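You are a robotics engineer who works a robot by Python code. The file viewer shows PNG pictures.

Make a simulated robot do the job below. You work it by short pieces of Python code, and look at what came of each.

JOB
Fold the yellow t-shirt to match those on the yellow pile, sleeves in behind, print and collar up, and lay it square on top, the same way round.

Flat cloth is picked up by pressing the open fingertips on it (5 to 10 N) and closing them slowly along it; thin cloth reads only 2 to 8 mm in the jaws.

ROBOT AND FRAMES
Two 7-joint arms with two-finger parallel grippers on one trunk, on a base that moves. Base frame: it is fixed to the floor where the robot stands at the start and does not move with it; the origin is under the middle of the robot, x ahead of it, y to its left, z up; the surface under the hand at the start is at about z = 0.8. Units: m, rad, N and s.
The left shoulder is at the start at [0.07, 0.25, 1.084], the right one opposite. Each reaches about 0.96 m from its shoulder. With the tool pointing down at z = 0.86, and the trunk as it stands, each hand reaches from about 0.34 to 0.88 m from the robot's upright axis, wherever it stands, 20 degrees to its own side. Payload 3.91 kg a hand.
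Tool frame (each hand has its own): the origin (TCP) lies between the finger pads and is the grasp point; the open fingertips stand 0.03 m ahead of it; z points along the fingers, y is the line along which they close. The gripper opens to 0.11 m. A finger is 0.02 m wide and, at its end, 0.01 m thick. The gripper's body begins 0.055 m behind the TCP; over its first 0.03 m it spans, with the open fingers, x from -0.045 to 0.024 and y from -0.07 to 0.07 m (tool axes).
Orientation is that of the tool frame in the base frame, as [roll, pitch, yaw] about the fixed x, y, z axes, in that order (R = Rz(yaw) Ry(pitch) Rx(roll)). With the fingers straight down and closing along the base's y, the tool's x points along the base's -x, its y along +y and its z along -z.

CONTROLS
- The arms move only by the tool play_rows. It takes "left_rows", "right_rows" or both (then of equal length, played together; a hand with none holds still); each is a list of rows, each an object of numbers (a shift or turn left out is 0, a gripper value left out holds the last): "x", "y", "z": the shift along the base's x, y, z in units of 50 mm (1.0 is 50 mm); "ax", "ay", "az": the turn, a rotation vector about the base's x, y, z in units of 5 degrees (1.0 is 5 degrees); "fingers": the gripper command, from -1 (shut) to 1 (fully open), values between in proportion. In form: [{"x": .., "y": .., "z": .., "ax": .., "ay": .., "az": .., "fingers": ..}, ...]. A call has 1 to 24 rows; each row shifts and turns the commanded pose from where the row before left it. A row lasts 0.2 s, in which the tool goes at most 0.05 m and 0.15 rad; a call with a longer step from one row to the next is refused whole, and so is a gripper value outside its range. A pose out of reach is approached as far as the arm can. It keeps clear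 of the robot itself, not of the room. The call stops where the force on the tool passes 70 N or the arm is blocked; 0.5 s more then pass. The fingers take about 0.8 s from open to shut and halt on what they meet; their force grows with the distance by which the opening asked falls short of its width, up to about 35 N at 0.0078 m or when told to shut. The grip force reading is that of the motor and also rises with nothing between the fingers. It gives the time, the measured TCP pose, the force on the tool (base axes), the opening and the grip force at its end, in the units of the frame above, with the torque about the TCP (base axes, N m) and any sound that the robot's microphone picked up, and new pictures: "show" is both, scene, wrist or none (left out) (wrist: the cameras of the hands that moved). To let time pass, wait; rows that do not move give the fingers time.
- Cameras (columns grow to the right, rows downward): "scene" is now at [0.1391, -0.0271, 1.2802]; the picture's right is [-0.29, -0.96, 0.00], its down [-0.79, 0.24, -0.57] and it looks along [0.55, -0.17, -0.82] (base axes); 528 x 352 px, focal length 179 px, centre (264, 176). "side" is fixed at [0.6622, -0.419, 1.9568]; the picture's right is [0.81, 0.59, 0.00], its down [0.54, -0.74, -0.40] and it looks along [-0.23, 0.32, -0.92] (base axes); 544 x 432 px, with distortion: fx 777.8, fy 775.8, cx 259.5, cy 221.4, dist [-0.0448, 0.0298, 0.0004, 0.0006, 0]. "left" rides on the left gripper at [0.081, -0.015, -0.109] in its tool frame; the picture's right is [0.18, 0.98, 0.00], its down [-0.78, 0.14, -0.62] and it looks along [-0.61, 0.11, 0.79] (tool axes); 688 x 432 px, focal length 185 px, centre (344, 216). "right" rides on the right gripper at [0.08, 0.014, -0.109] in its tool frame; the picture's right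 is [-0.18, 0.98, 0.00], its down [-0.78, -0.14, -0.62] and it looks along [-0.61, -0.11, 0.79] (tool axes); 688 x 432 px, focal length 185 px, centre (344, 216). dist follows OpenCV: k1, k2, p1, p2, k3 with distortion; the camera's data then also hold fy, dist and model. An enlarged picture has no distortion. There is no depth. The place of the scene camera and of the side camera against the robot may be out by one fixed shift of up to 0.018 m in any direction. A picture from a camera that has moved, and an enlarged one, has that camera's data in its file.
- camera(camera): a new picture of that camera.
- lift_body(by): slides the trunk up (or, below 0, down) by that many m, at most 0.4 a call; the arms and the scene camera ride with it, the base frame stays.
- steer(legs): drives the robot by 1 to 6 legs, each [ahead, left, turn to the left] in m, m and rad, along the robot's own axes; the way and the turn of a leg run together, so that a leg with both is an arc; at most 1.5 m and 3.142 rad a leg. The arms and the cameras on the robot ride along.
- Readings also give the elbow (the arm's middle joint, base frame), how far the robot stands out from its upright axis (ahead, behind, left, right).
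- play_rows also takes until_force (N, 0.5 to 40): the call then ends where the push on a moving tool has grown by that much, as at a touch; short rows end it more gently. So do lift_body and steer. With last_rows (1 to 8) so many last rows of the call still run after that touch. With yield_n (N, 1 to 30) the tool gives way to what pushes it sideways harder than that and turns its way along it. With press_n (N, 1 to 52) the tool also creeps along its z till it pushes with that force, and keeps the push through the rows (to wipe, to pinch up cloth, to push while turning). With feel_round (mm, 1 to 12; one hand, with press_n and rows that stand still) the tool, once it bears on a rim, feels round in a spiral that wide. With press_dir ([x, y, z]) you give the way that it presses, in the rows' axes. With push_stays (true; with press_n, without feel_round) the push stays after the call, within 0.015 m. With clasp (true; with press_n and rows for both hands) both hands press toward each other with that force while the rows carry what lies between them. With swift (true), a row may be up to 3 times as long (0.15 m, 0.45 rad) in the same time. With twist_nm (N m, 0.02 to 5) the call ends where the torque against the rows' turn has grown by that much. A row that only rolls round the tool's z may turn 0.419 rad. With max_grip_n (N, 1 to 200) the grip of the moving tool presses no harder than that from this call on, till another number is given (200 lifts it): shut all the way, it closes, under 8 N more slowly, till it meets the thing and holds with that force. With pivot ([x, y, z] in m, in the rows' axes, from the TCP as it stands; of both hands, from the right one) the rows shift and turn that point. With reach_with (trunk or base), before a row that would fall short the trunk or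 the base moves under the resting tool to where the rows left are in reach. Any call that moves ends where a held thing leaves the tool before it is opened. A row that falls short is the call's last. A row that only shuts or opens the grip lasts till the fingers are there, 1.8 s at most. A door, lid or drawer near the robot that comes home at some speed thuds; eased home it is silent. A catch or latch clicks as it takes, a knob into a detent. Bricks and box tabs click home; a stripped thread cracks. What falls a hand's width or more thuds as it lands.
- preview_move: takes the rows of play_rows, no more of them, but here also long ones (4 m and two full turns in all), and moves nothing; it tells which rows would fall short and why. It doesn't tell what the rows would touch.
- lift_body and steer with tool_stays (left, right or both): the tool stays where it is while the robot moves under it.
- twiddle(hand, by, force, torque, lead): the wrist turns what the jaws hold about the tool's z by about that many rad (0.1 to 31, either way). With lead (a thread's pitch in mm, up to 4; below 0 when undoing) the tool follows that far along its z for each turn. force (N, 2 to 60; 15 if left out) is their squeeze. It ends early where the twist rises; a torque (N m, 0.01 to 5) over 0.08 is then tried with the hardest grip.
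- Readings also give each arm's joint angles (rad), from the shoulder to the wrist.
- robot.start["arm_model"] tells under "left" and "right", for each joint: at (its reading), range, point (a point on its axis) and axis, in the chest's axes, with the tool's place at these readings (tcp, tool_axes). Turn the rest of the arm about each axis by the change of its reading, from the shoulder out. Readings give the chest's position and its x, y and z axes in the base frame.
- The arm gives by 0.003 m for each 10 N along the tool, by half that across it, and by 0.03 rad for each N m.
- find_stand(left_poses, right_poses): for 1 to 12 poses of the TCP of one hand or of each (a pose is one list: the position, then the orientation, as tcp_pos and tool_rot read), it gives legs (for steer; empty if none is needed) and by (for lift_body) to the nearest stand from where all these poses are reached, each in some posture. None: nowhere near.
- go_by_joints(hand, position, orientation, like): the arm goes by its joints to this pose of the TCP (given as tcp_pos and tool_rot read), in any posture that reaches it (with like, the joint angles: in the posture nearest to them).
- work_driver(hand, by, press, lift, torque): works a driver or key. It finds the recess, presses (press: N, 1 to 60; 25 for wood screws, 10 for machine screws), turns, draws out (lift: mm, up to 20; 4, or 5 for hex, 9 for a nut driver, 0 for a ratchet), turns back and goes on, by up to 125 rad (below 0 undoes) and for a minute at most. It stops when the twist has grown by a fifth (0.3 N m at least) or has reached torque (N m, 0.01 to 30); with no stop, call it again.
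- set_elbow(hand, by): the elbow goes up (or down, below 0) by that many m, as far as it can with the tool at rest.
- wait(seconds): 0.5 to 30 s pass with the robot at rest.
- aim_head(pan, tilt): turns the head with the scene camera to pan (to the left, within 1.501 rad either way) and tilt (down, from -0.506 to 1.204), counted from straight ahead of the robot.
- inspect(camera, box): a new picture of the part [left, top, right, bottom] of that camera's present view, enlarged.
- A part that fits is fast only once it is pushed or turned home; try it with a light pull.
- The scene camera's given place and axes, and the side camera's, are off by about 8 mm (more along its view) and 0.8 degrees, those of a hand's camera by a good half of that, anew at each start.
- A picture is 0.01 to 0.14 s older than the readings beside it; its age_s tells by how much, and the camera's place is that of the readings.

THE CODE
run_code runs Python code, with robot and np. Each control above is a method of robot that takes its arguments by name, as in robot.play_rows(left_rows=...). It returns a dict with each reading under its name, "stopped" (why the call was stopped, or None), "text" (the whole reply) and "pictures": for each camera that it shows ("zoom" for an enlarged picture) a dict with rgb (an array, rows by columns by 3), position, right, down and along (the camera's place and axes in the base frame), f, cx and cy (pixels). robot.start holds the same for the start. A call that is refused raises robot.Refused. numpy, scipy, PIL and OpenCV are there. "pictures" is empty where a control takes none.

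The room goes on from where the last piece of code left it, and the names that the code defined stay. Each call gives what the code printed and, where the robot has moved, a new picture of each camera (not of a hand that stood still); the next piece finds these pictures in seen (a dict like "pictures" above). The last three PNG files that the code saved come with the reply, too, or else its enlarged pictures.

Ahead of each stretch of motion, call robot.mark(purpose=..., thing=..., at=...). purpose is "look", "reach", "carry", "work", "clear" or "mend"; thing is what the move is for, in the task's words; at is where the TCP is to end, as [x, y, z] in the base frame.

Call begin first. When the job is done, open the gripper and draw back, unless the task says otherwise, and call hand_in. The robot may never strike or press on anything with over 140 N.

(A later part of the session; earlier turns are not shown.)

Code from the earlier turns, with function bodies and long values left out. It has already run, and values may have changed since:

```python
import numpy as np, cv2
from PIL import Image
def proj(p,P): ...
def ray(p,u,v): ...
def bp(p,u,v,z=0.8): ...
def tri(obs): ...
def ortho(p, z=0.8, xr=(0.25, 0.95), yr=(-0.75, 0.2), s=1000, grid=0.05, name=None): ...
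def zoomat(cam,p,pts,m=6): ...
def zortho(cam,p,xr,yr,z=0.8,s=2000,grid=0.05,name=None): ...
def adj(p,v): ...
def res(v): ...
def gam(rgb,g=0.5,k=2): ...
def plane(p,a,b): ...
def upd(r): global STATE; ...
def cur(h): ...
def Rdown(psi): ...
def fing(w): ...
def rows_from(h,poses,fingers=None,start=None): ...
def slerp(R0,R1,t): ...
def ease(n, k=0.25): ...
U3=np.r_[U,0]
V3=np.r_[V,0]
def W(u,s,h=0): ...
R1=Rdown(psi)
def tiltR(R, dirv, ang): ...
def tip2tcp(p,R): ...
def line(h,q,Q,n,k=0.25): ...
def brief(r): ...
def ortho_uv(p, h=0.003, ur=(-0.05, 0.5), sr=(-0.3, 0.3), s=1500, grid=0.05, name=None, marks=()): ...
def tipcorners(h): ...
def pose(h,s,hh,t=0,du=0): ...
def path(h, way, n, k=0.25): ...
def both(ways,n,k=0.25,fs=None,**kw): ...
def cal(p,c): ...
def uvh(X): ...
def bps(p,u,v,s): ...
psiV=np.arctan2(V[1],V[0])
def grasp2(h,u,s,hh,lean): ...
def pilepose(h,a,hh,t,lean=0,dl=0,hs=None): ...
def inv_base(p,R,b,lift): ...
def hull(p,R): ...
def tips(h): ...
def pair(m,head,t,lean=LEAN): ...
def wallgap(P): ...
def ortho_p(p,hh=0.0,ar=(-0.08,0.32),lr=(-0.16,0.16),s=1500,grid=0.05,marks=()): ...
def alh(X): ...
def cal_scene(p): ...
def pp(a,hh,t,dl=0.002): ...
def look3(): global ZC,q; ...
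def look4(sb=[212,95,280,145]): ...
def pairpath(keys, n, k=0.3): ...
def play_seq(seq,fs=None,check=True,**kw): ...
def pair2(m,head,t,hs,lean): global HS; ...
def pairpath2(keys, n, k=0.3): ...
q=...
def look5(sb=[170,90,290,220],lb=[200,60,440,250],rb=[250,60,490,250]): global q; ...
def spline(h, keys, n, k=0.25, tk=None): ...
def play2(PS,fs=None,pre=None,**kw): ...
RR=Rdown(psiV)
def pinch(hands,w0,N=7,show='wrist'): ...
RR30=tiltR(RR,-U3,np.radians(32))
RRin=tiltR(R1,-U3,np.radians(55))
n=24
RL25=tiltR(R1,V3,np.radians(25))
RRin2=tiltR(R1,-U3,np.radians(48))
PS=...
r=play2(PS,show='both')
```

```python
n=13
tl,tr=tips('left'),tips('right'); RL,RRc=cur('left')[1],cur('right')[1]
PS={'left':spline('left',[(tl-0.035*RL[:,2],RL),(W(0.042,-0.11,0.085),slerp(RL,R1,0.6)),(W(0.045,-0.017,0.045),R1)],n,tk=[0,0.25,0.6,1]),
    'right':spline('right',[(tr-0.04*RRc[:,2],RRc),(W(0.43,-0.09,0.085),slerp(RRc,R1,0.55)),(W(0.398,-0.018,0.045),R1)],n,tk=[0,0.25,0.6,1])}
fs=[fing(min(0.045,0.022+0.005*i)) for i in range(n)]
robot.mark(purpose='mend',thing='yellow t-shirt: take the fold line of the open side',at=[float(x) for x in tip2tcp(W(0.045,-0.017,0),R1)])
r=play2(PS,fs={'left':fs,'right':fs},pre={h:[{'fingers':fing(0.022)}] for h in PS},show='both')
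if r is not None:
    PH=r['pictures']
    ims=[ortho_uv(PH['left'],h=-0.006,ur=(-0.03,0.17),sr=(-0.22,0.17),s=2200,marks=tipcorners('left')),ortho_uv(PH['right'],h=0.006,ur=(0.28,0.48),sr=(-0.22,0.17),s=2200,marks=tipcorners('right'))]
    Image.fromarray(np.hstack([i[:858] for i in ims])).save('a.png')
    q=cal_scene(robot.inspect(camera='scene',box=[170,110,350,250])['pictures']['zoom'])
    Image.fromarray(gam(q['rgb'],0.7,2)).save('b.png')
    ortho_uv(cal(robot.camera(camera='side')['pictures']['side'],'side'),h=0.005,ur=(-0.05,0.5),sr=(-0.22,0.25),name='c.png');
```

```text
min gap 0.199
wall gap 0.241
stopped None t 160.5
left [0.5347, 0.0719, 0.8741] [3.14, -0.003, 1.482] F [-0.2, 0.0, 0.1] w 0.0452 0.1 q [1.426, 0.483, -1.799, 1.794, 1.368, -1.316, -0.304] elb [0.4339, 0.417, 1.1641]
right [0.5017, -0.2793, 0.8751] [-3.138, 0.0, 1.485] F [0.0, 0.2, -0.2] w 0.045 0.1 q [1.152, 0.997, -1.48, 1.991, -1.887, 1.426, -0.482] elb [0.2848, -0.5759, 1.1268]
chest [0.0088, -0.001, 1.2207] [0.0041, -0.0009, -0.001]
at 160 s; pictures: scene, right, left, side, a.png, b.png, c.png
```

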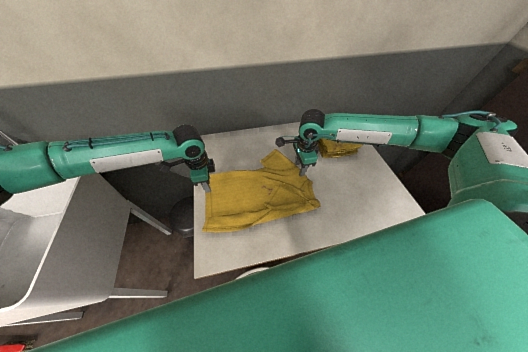

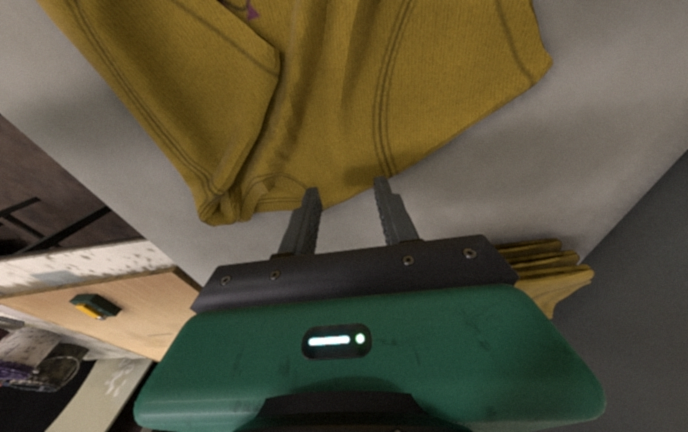

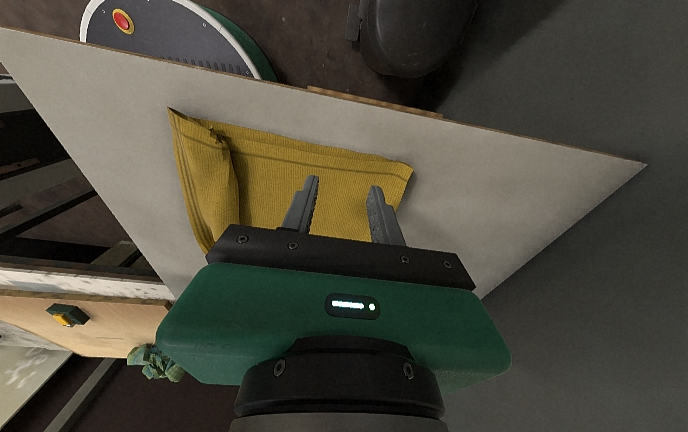

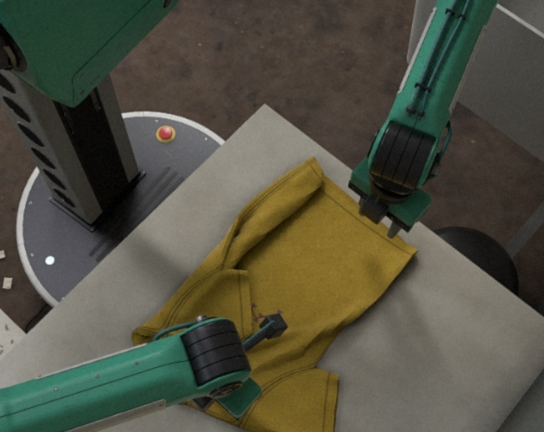

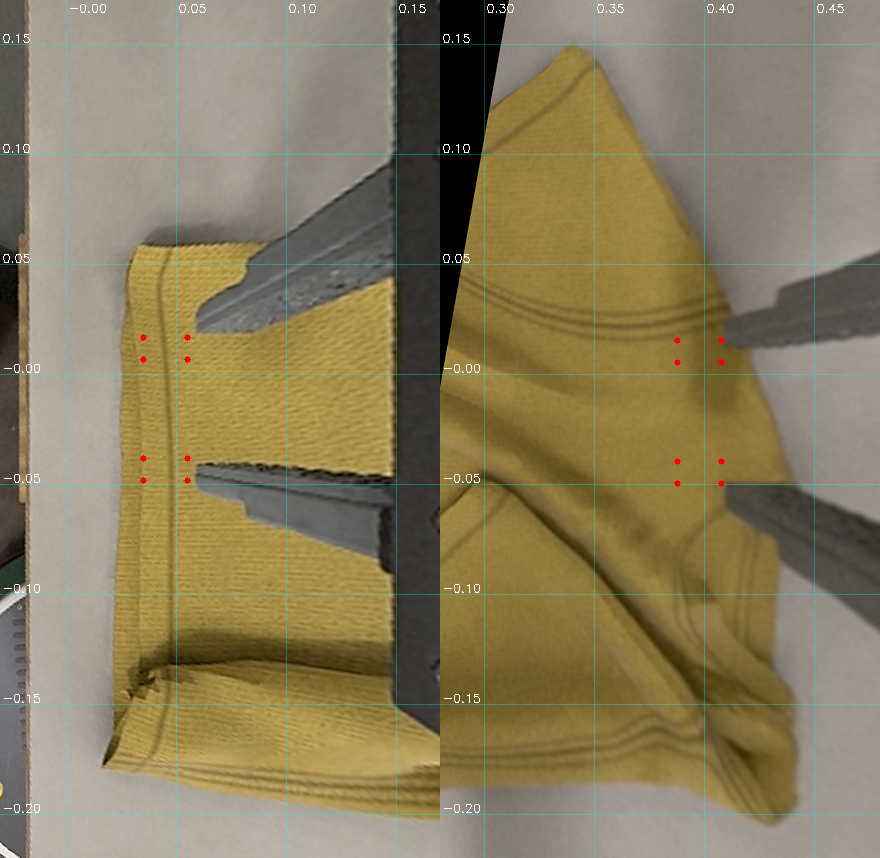

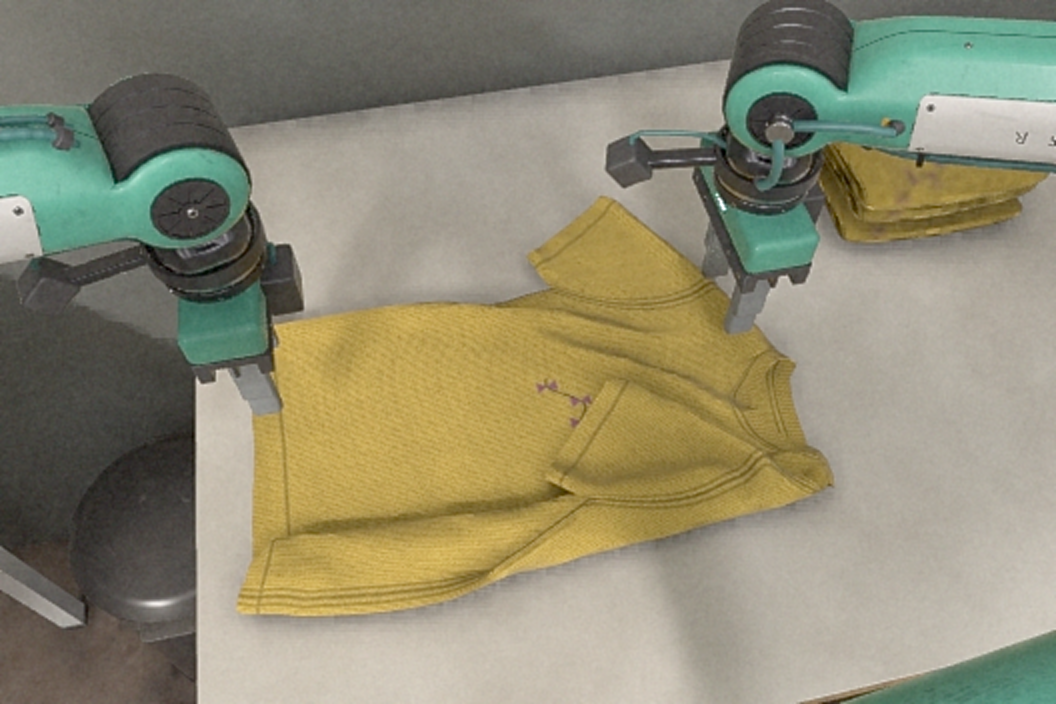

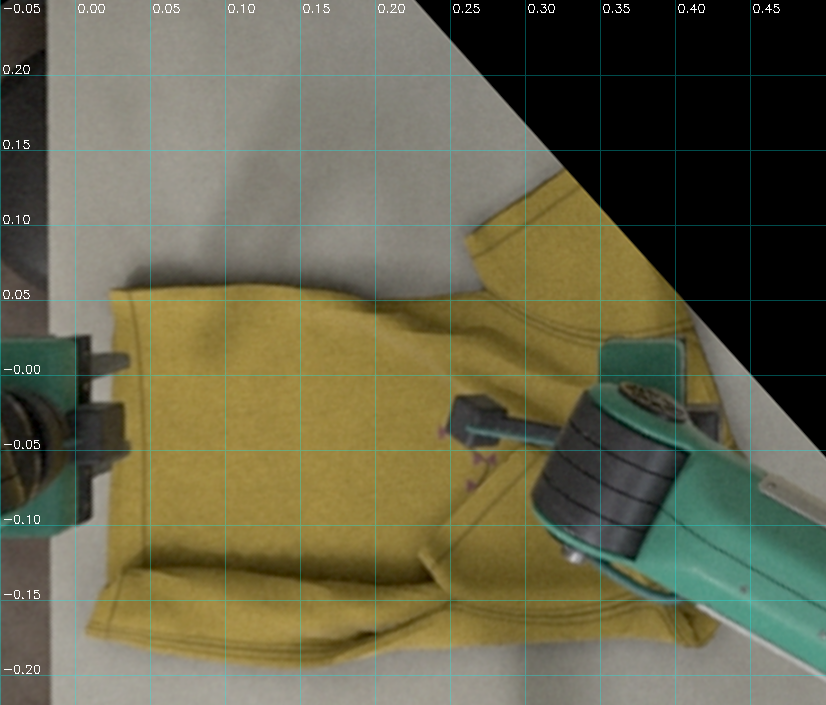

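```python
UL4,UR4=0.052,0.396
r=play2({'left':spline('left',[(W(UL4,-0.016,0.005),R1)],4),'right':spline('right',[(W(UR4,-0.018,0.006),R1)],4)})
r=pinch(['left','right'],0.045,show='both')
ims=[robot.inspect(camera=h,box=[254,110,434,245])['pictures']['zoom']['rgb'] for h in ('left','right')]
Image.fromarray(gam(np.hstack(ims),0.6,1)).save('b.png')
q=cal_scene(robot.inspect(camera='scene',box=[170,110,350,250])['pictures']['zoom'])
Image.fromarray(gam(q['rgb'],0.7,2)).save('a.png')
```

```text
min gap 0.19
wall gap 0.24
stopped None t 161.6
left [0.5331, 0.0654, 0.8352] [3.138, -0.004, 1.48] F [0.0, -0.1, 0.2] w 0.0452 0.0 q [1.381, 0.452, -1.838, 1.747, 1.321, -1.262, -0.297] elb [0.436, 0.4049, 1.1451]
right [0.5004, -0.278, 0.8353] [3.138, 0.0, 1.486] F [-0.1, 0.2, -0.1] w 0.045 0.0 q [1.093, 0.974, -1.506, 1.951, -1.953, 1.363, -0.482] elb [0.286, -0.5711, 1.11]
chest [0.0085, -0.001, 1.2197] [0.0041, -0.0009, -0.001]
pressed [([0.5331, 0.0651, 0.8302], [0.3, 1.0, 6.3]), ([0.5001, -0.2774, 0.832], [0.6, -0.2, 7.1])]
stopped None t 165.4
left [0.5338, 0.065, 0.8302] [3.14, -0.002, 1.483] F [-0.4, -0.4, 6.3] w 0.0034 27.7 q [1.368, 0.447, -1.838, 1.731, 1.319, -1.257, -0.304] elb [0.4359, 0.403, 1.141]
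right [0.5002, -0.2762, 0.8323] [3.135, 0.007, 1.48] F [-0.5, -0.1, 6.6] w 0.0038 32.0 q [1.087, 0.965, -1.508, 1.946, -1.965, 1.365, -0.469] elb [0.287, -0.5689, 1.1078]
chest [0.007, -0.0007, 1.2196] [0.0041, -0.0009, -0.001]
at 165 s; pictures: scene, right, left, side, b.png, a.png
```

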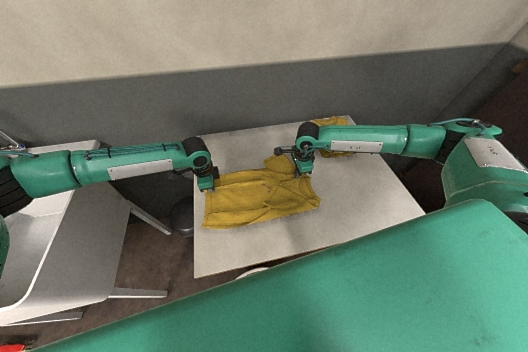

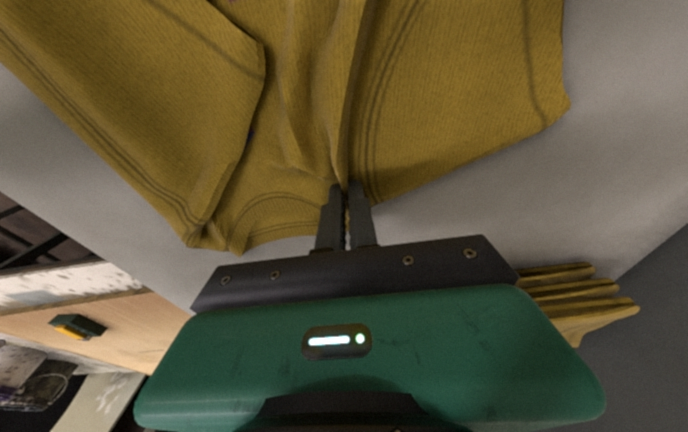

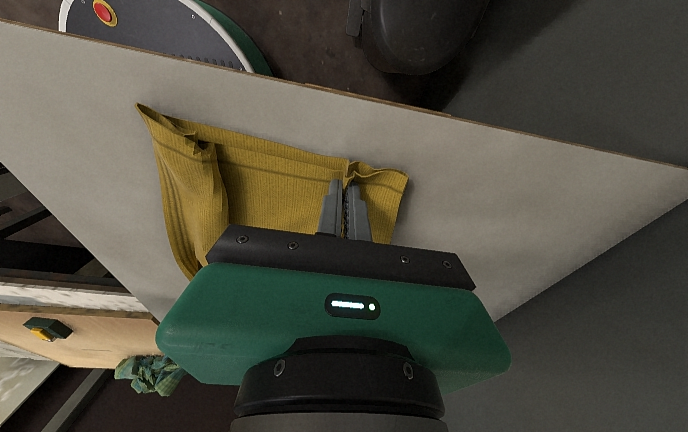

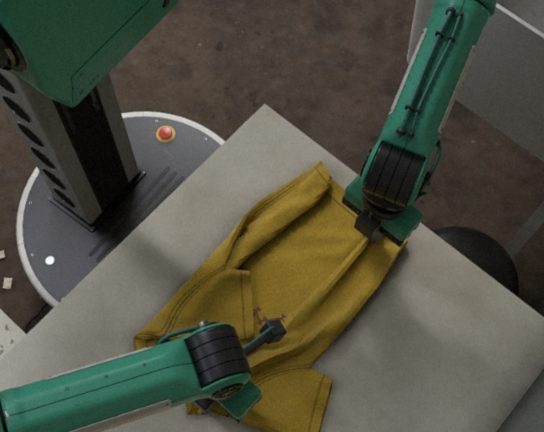

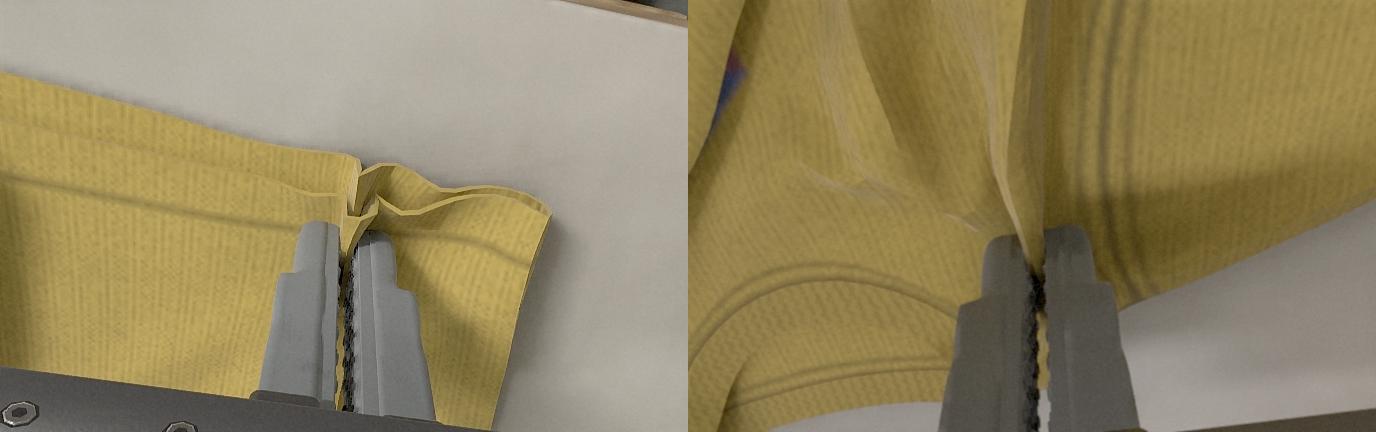

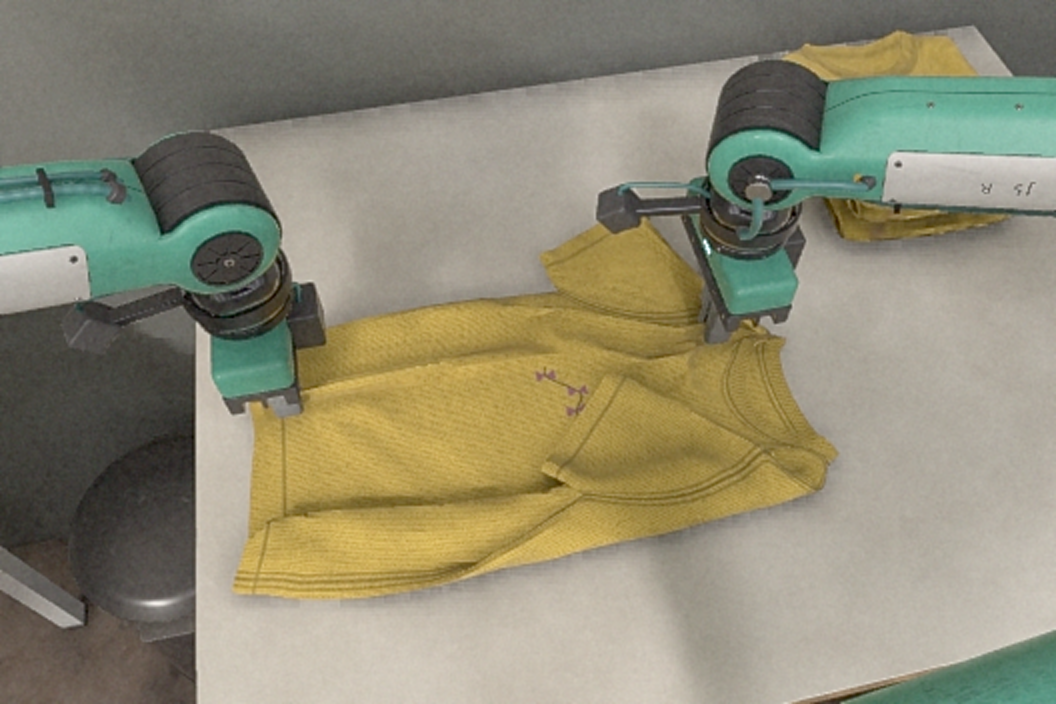

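```python
UL4,UR4=0.042,0.407
def both2(keys,n,k=0.25,tk=None,**kw):
    # keys: (s,h,tilt) for both hands on the fold line
    PS={h:spline(h,[(W(u,s,hh),tiltR(R1,V3,np.radians(t))) for s,hh,t in keys],n,k,tk) for h,u in (('left',UL4),('right',UR4))}
    return play2(PS,**kw)
robot.mark(purpose='work',thing='yellow t-shirt: lift by the fold line, one side folded behind',at=[float(x) for x in tip2tcp(W(UL4,0.21,0.355),R1)])
r=both2([(0.01,0.09,0),(0.10,0.25,5),(0.21,0.355,12)],21,show='both')
if r is not None:
    PG=r['pictures']; c,b=look5(sb=[140,20,360,200],lb=[220,60,470,250],rb=[200,0,500,250])
```

```text
min gap 0.19
wall gap 0.035
stopped None t 170.5
left [0.7536, 0.055, 1.1812] [2.934, 0.004, 1.478] F [-0.3, -1.3, -0.3] w 0.0034 27.3 q [1.806, 0.25, -1.578, 1.1, 1.607, -1.564, -0.805] elb [0.457, 0.3272, 1.3128]
right [0.7216, -0.3089, 1.1802] [2.941, -0.007, 1.485] F [-0.2, 1.6, -0.4] w 0.0036 31.3 q [1.634, 0.71, -1.272, 1.354, -1.73, 1.752, -0.878] elb [0.3862, -0.4988, 1.2469]
chest [0.0096, -0.0011, 1.2206] [0.0041, -0.0009, -0.001]
at 171 s; pictures: scene, right, left, side, b.png, c.png
```

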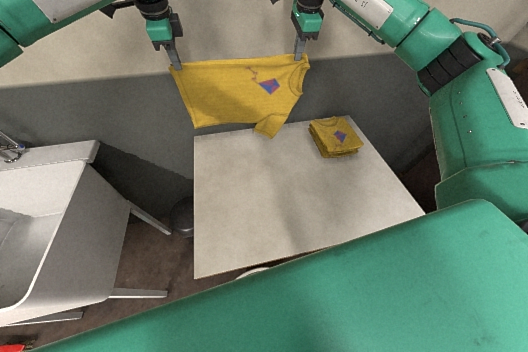

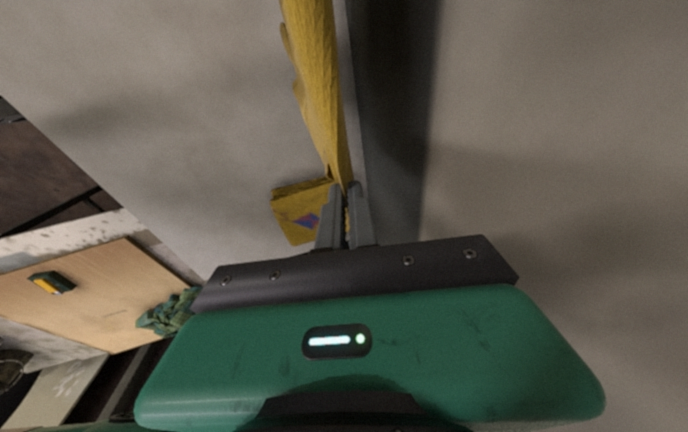

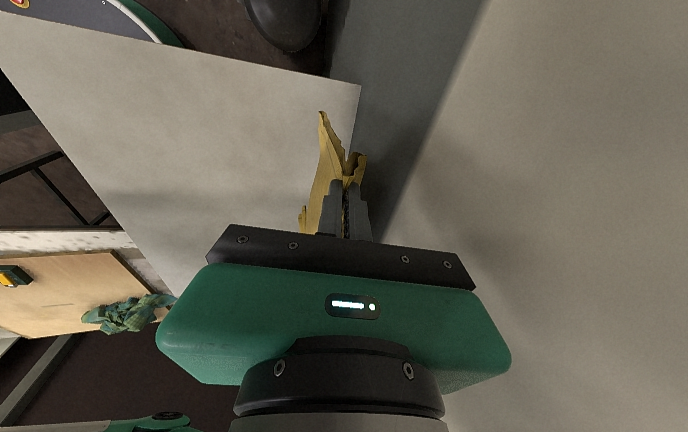

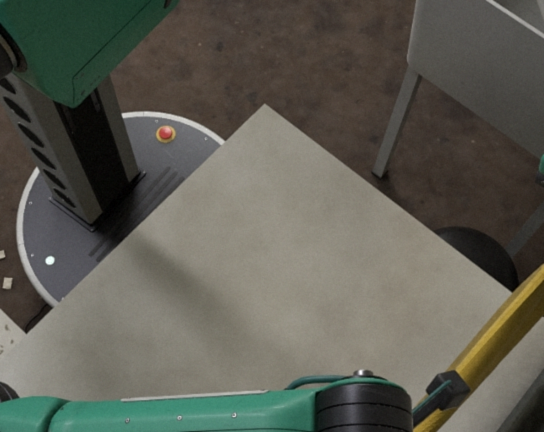

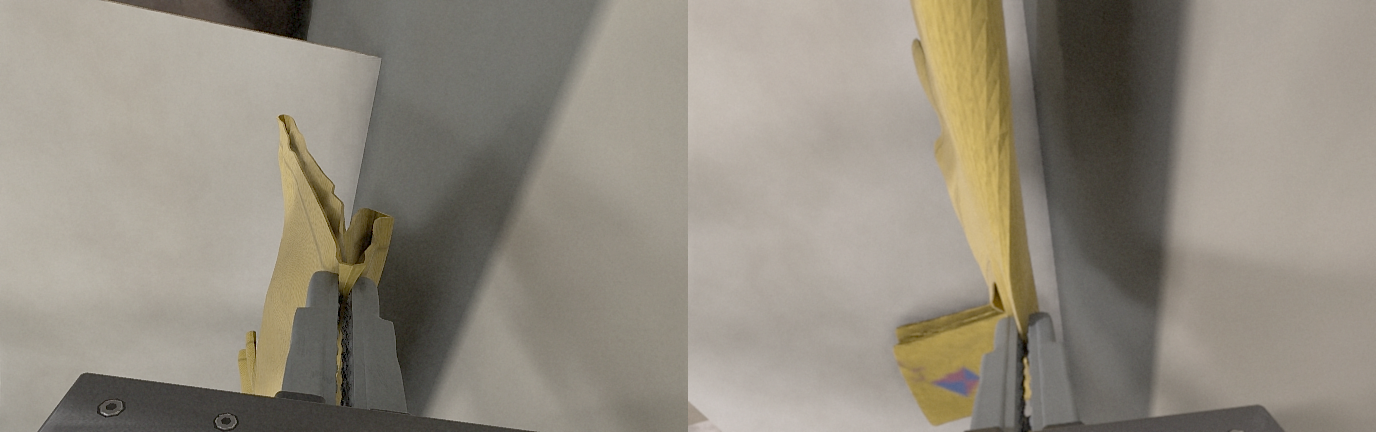

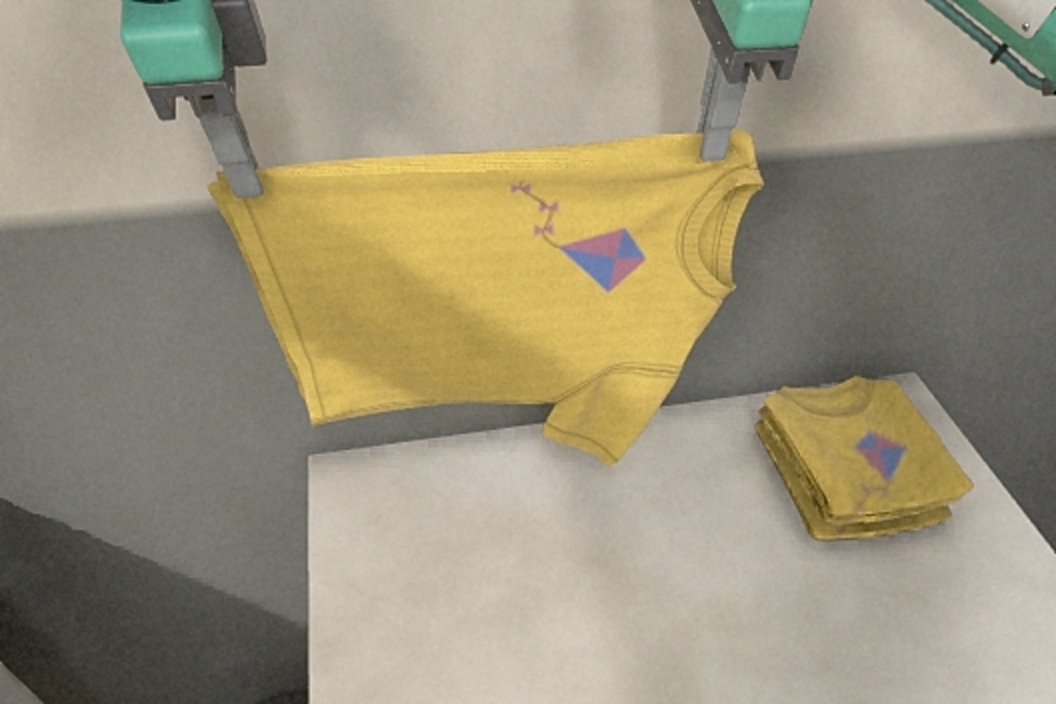

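```python
UL4,UR4=0.043,0.406
robot.mark(purpose='work',thing='yellow t-shirt: lay it print down with the near side folded in',at=[float(x) for x in tip2tcp(W(UL4,-0.135,0.014),R1)])
r=both2([(0.16,0.322,12),(0.015,0.18,20),(-0.105,0.052,32),(-0.135,0.016,35)],24,k=0.2,show='both')
if r is not None:
    PG=r['pictures']; c,b=look5(sb=[170,100,350,240],lb=[280,60,600,260],rb=[250,0,600,260])
    ortho_uv(cal(robot.camera(camera='side')['pictures']['side'],'side'),h=0.005,ur=(-0.05,0.5),sr=(-0.22,0.25),name='a.png');
```

```text
min gap 0.208
wall gap 0.039
right hand would fall short: row 22, 23, 24 (row 22: joint 4, 5 at its end (1 is at the shoulder); short by 0.019 m and 0.035 rad; another posture of the arm reaches the last pose; with reach_with the robot looks for a place from which the rows are in reach)
at 171 s; pictures: scene, side
```

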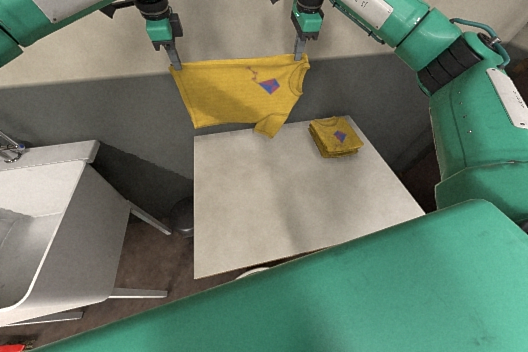

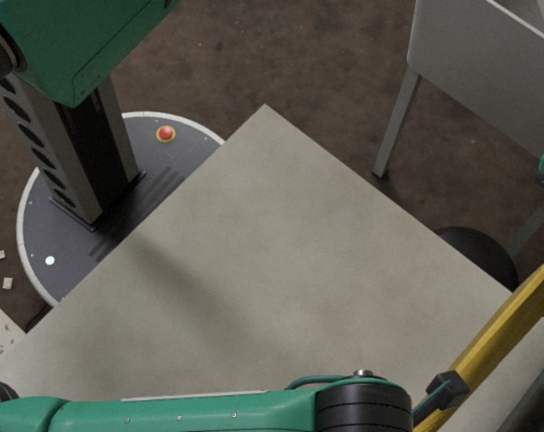

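```python
def mk2(keys,n,k=0.25,tk=None):
    return {h:spline(h,[(W(u,s,hh),tiltR(R1,V3,np.radians(t))) for s,hh,t in keys],n,k,tk) for h,u in (('left',UL4),('right',UR4))}
for T in (28,24,20,16,12):
    keys=[(0.16,0.322,12),(0.015,0.18,(12+T)/2),(-0.105,0.052,T),(-0.135,0.015,T)]
    PS=mk2(keys+[(-0.16,0.05,T-5)],24,0.2)
    pv=robot.preview_move(**{h+'_rows':rows_from(h,PS[h]) for h in PS})['text']; print(T,pv[:120])
    if pv.startswith('every'): break
T4=T
r=play2(mk2(keys,24,0.2),show='both')
if r is not None:
    PG=r['pictures']; c,b=look5(sb=[170,100,350,240],lb=[280,60,600,260],rb=[250,0,600,260])
    ortho_uv(cal(robot.camera(camera='side')['pictures']['side'],'side'),h=0.005,ur=(-0.05,0.5),sr=(-0.22,0.25),name='a.png');
```

```text
28 right hand would fall short: row 23, 24 (row 23: joint 4 at its end (1 is at the shoulder); short by 0.014 m and 0.017 r
24 right hand would fall short: row 23, 24 (row 23: joint 4 at its end (1 is at the shoulder); short by 0.006 m and 0.0 rad
20 every row is in reach
min gap 0.208
wall gap 0.039
stopped None t 177.2
left [0.406, 0.0862, 0.8432] [2.793, 0.0, 1.478] F [-0.2, -0.7, -0.1] w 0.0034 27.1 q [1.333, 0.543, -1.993, 2.264, 0.696, -1.382, 0.258] elb [0.4159, 0.4391, 1.13]
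right [0.3727, -0.2753, 0.8442] [2.787, 0.005, 1.48] F [-0.6, 1.0, -0.1] w 0.0036 32.1 q [0.908, 1.18, -1.614, 2.436, -2.615, 1.325, -0.061] elb [0.205, -0.613, 1.1142]
chest [0.0071, -0.0011, 1.22] [0.0041, -0.0009, -0.001]
at 177 s; pictures: scene, right, left, side, b.png, c.png, a.png
```

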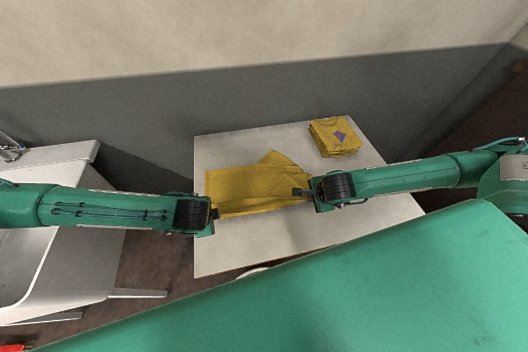

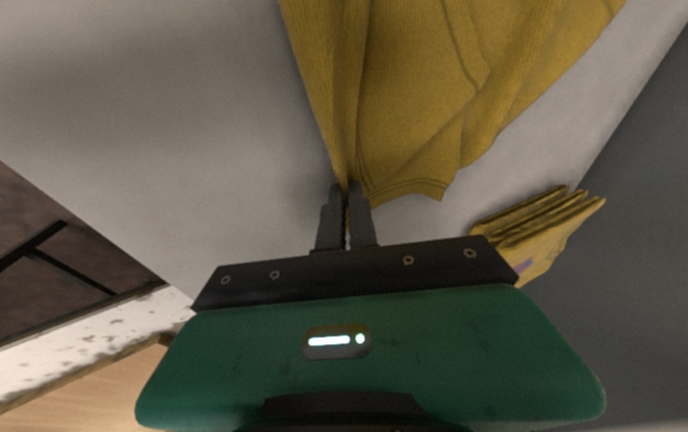

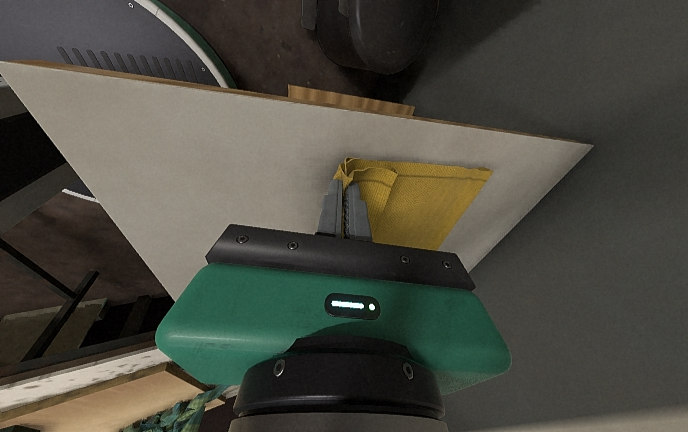

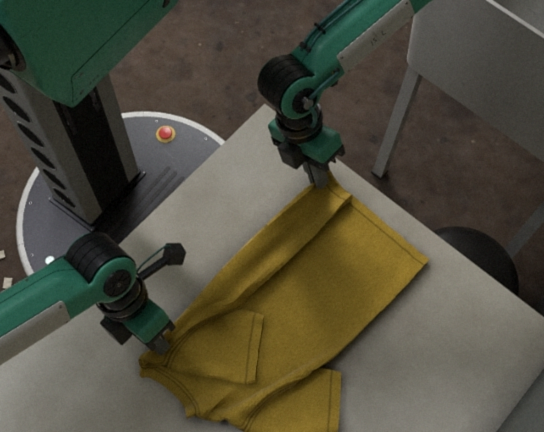

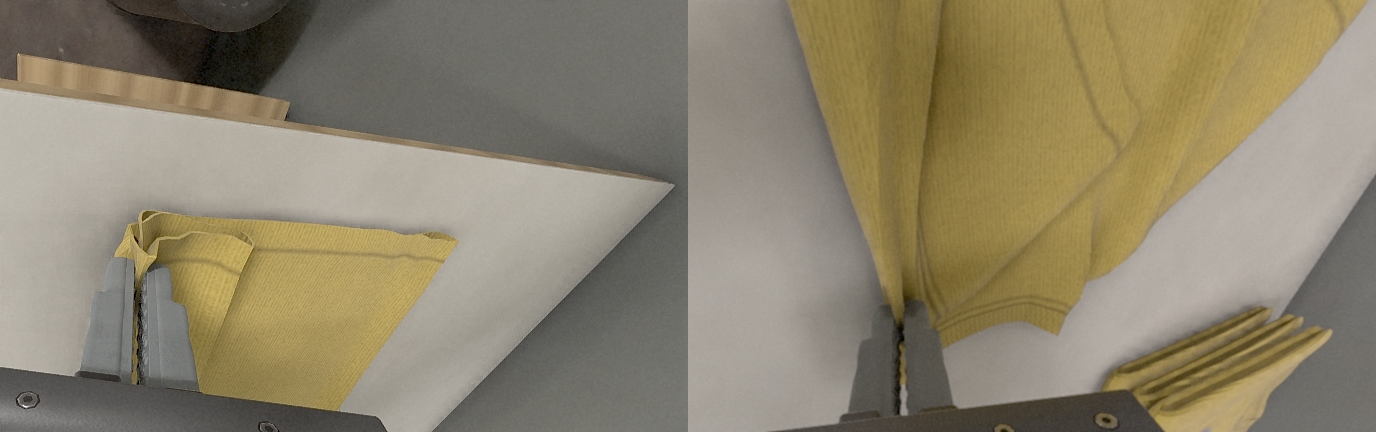

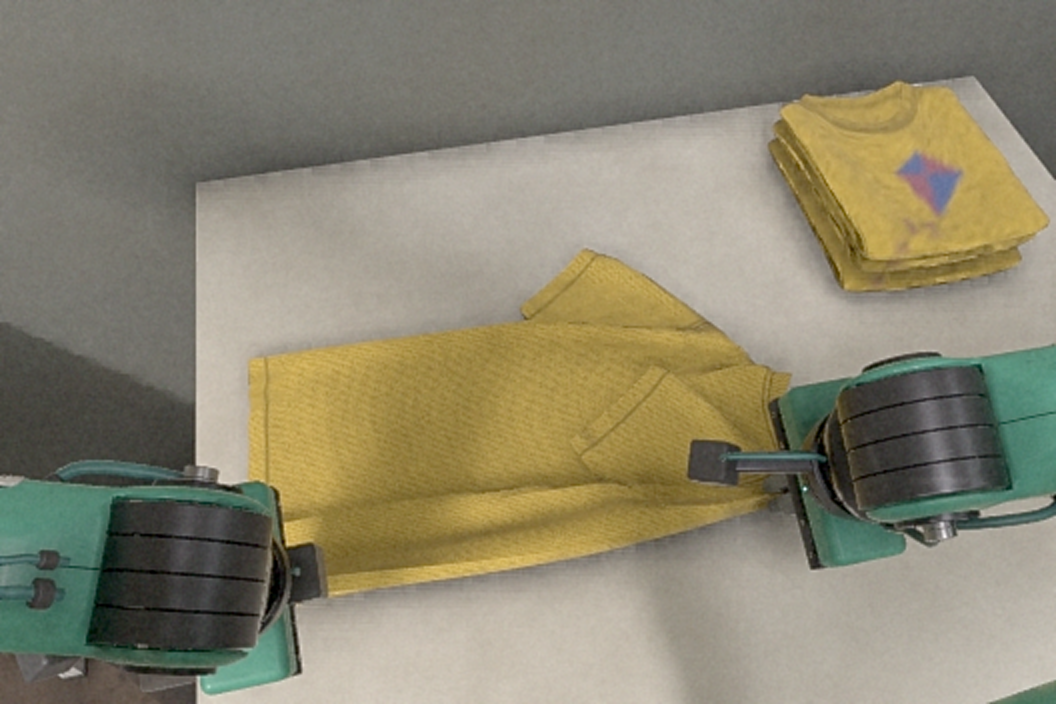

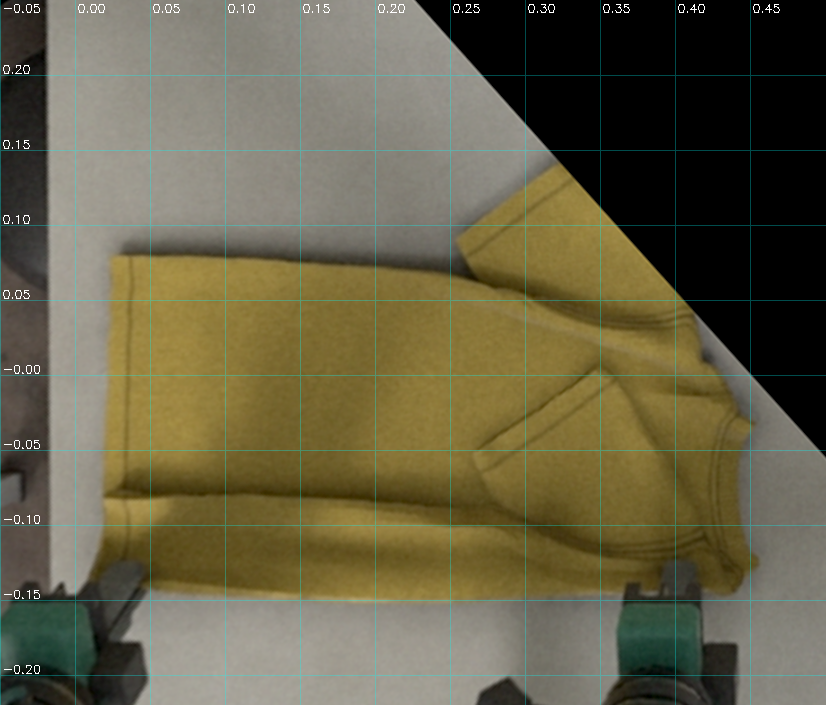

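```python
n=15
PS={'left':spline('left',[(W(UL4,-0.15,0.045),tiltR(R1,V3,np.radians(15))),(W(0.044,-0.10,0.085),tiltR(R1,V3,np.radians(6))),(W(0.045,0.058,0.045),R1)],n,tk=[0,0.17,0.42,1]),
    'right':spline('right',[(W(UR4,-0.15,0.045),tiltR(R1,V3,np.radians(15))),(W(0.39,-0.09,0.09),tiltR(R1,V3,np.radians(6))),(W(0.324,0.112,0.045),R1)],n,tk=[0,0.17,0.42,1])}
fs=[fing(min(0.04,0.024+0.004*i)) for i in range(n)]
robot.mark(purpose='reach',thing='yellow t-shirt: far cuff and far hem corner',at=[float(x) for x in tip2tcp(W(0.045,0.058,0),R1)])
r=play2(PS,fs={'left':fs,'right':fs},pre={h:[{'fingers':fing(0.024)}] for h in PS},show='both')
if r is not None:
    PH=r['pictures']
    ims=[ortho_uv(PH['left'],h=-0.006,ur=(-0.03,0.17),sr=(-0.19,0.2),s=2200,marks=tipcorners('left')),ortho_uv(PH['right'],h=0.006,ur=(0.22,0.46),sr=(-0.19,0.2),s=2200,marks=tipcorners('right'))]
    Image.fromarray(np.hstack([i[:858] for i in ims])).save('a.png')
    q=cal_scene(robot.inspect(camera='scene',box=[170,100,350,240])['pictures']['zoom'])
    Image.fromarray(gam(q['rgb'],0.7,2)).save('b.png')
    ortho_uv(cal(robot.camera(camera='side')['pictures']['side'],'side'),h=0.005,ur=(-0.05,0.5),sr=(-0.22,0.25),name='c.png');
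```

```text
min gap 0.126
wall gap 0.112
stopped None t 181.5
left [0.6081, 0.0662, 0.8743] [3.136, -0.002, 1.482] F [0.2, 0.1, -0.1] w 0.0405 0.1 q [1.438, 0.407, -1.784, 1.548, 1.442, -1.302, -0.48] elb [0.4472, 0.388, 1.1669]
right [0.6372, -0.218, 0.8746] [3.141, 0.0, 1.48] F [-0.4, 0.1, -0.4] w 0.0397 0.0 q [1.232, 0.668, -1.463, 1.539, -1.836, 1.456, -0.616] elb [0.3791, -0.484, 1.1141]
chest [0.0093, -0.0007, 1.2206] [0.0041, -0.0009, -0.001]
at 182 s; pictures: scene, right, left, side, a.png, b.png, c.png
```

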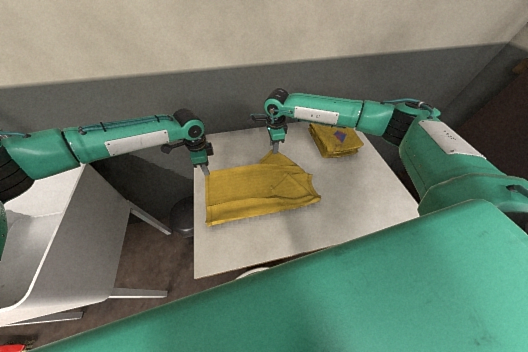

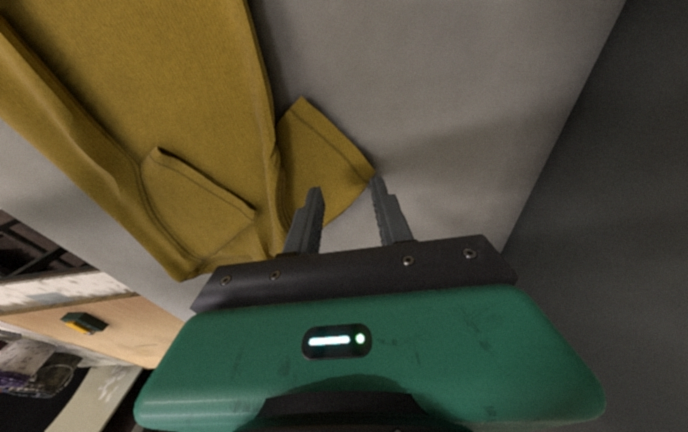

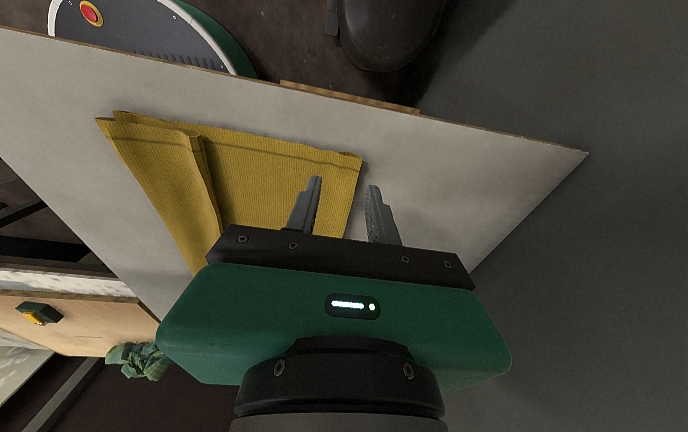

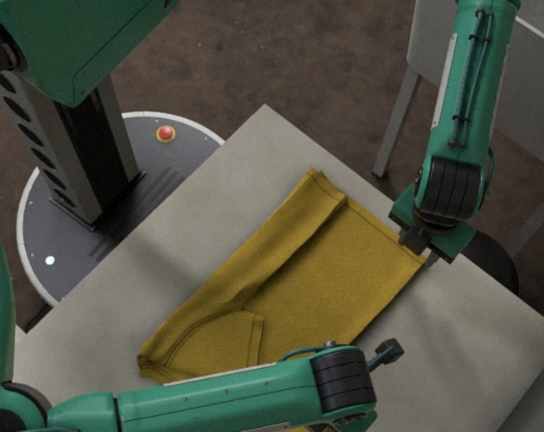

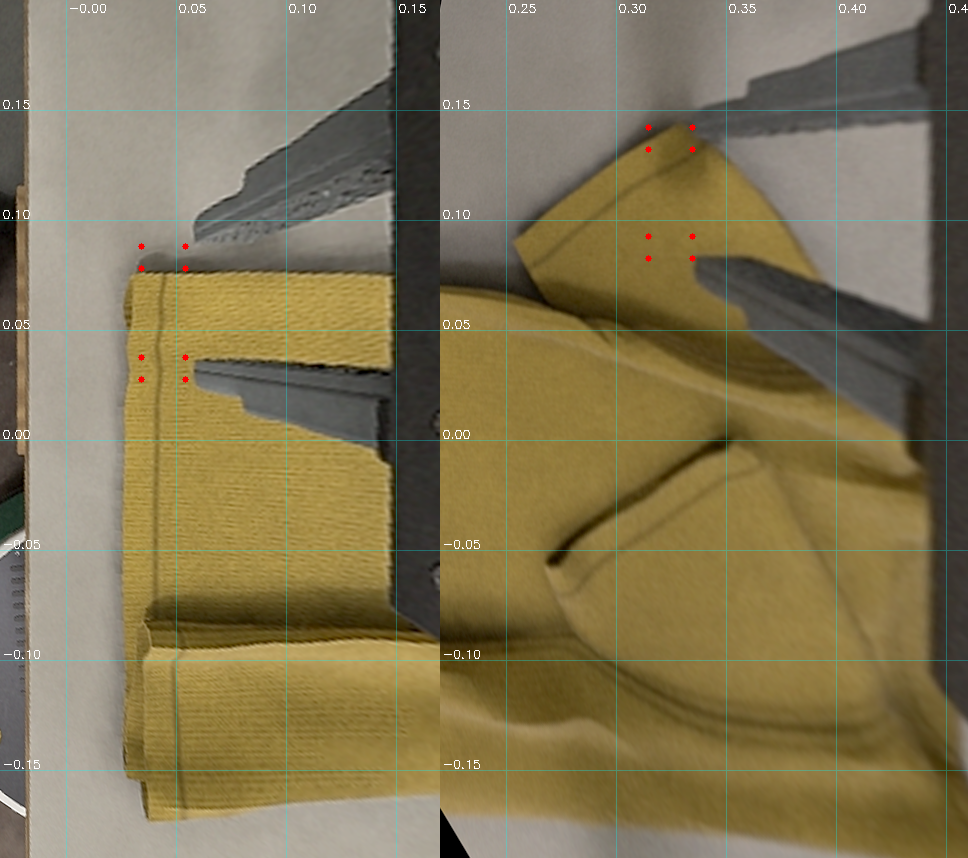

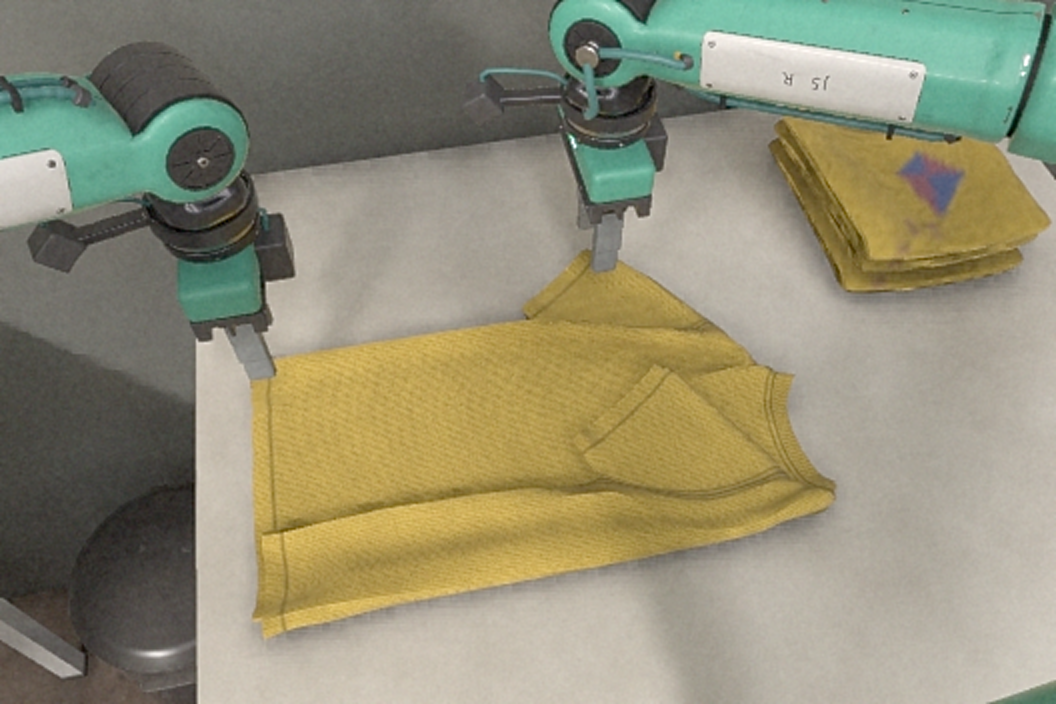

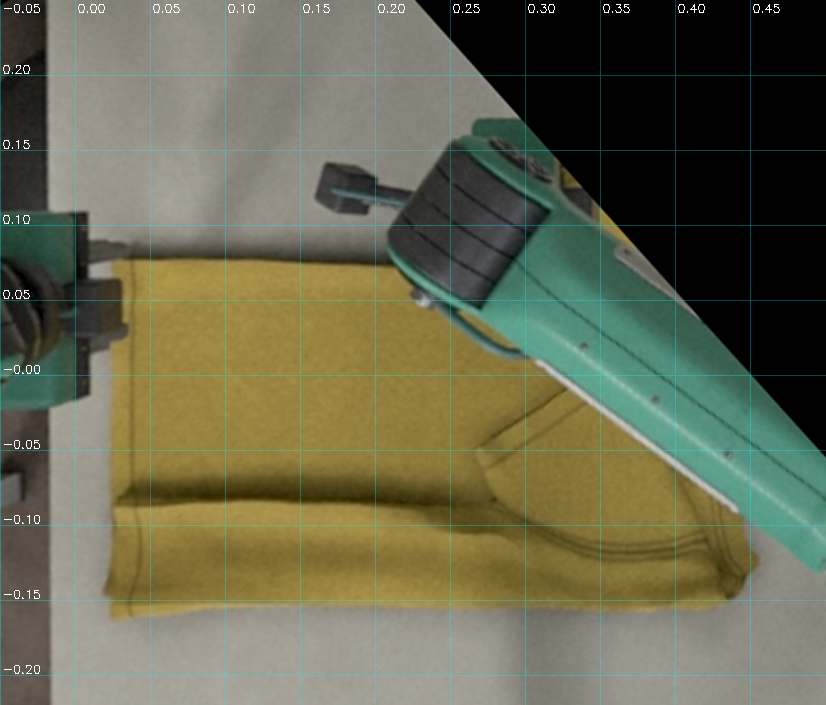

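```python
r=play2({'left':spline('left',[(W(0.047,0.056,0.005),R1)],4),'right':spline('right',[(W(0.327,0.112,0.006),R1)],4)})
r=pinch(['left','right'],0.040,show='both')
ims=[robot.inspect(camera=h,box=[254,110,434,245])['pictures']['zoom']['rgb'] for h in ('left','right')]
Image.fromarray(gam(np.hstack(ims),0.6,1)).save('b.png')
q=cal_scene(robot.inspect(camera='scene',box=[170,100,350,240])['pictures']['zoom'])
Image.fromarray(gam(q['rgb'],0.7,2)).save('a.png')
```

```text
min gap 0.126
wall gap 0.112
stopped None t 182.8
left [0.6059, 0.0629, 0.8355] [-3.138, -0.004, 1.482] F [-0.1, -0.1, 0.3] w 0.0405 0.1 q [1.379, 0.38, -1.799, 1.497, 1.405, -1.265, -0.49] elb [0.4459, 0.378, 1.1441]
right [0.637, -0.2195, 0.8355] [3.141, 0.0, 1.48] F [0.1, 0.1, -0.2] w 0.0397 0.1 q [1.182, 0.653, -1.482, 1.492, -1.873, 1.396, -0.634] elb [0.377, -0.4789, 1.0972]
chest [0.0091, -0.0006, 1.2206] [0.0041, -0.0009, -0.001]
pressed [([0.6059, 0.0629, 0.8296], [-0.2, 0.8, 8.7]), ([0.6366, -0.2196, 0.8323], [0.3, -0.5, 7.0])]
stopped None t 186.5
left [0.6061, 0.0629, 0.8298] [-3.134, -0.002, 1.481] F [-0.7, 0.6, 6.3] w 0.003 34.9 q [1.365, 0.377, -1.796, 1.482, 1.401, -1.262, -0.503] elb [0.4459, 0.3768, 1.1391]
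right [0.6371, -0.2197, 0.8324] [3.136, -0.004, 1.48] F [0.4, -0.7, 7.6] w 0.0034 34.5 q [1.176, 0.651, -1.482, 1.485, -1.876, 1.386, -0.635] elb [0.3772, -0.478, 1.095]
chest [0.0074, -0.0004, 1.2206] [0.0041, -0.0009, -0.001]
at 187 s; pictures: scene, right, left, side, b.png, a.png
```

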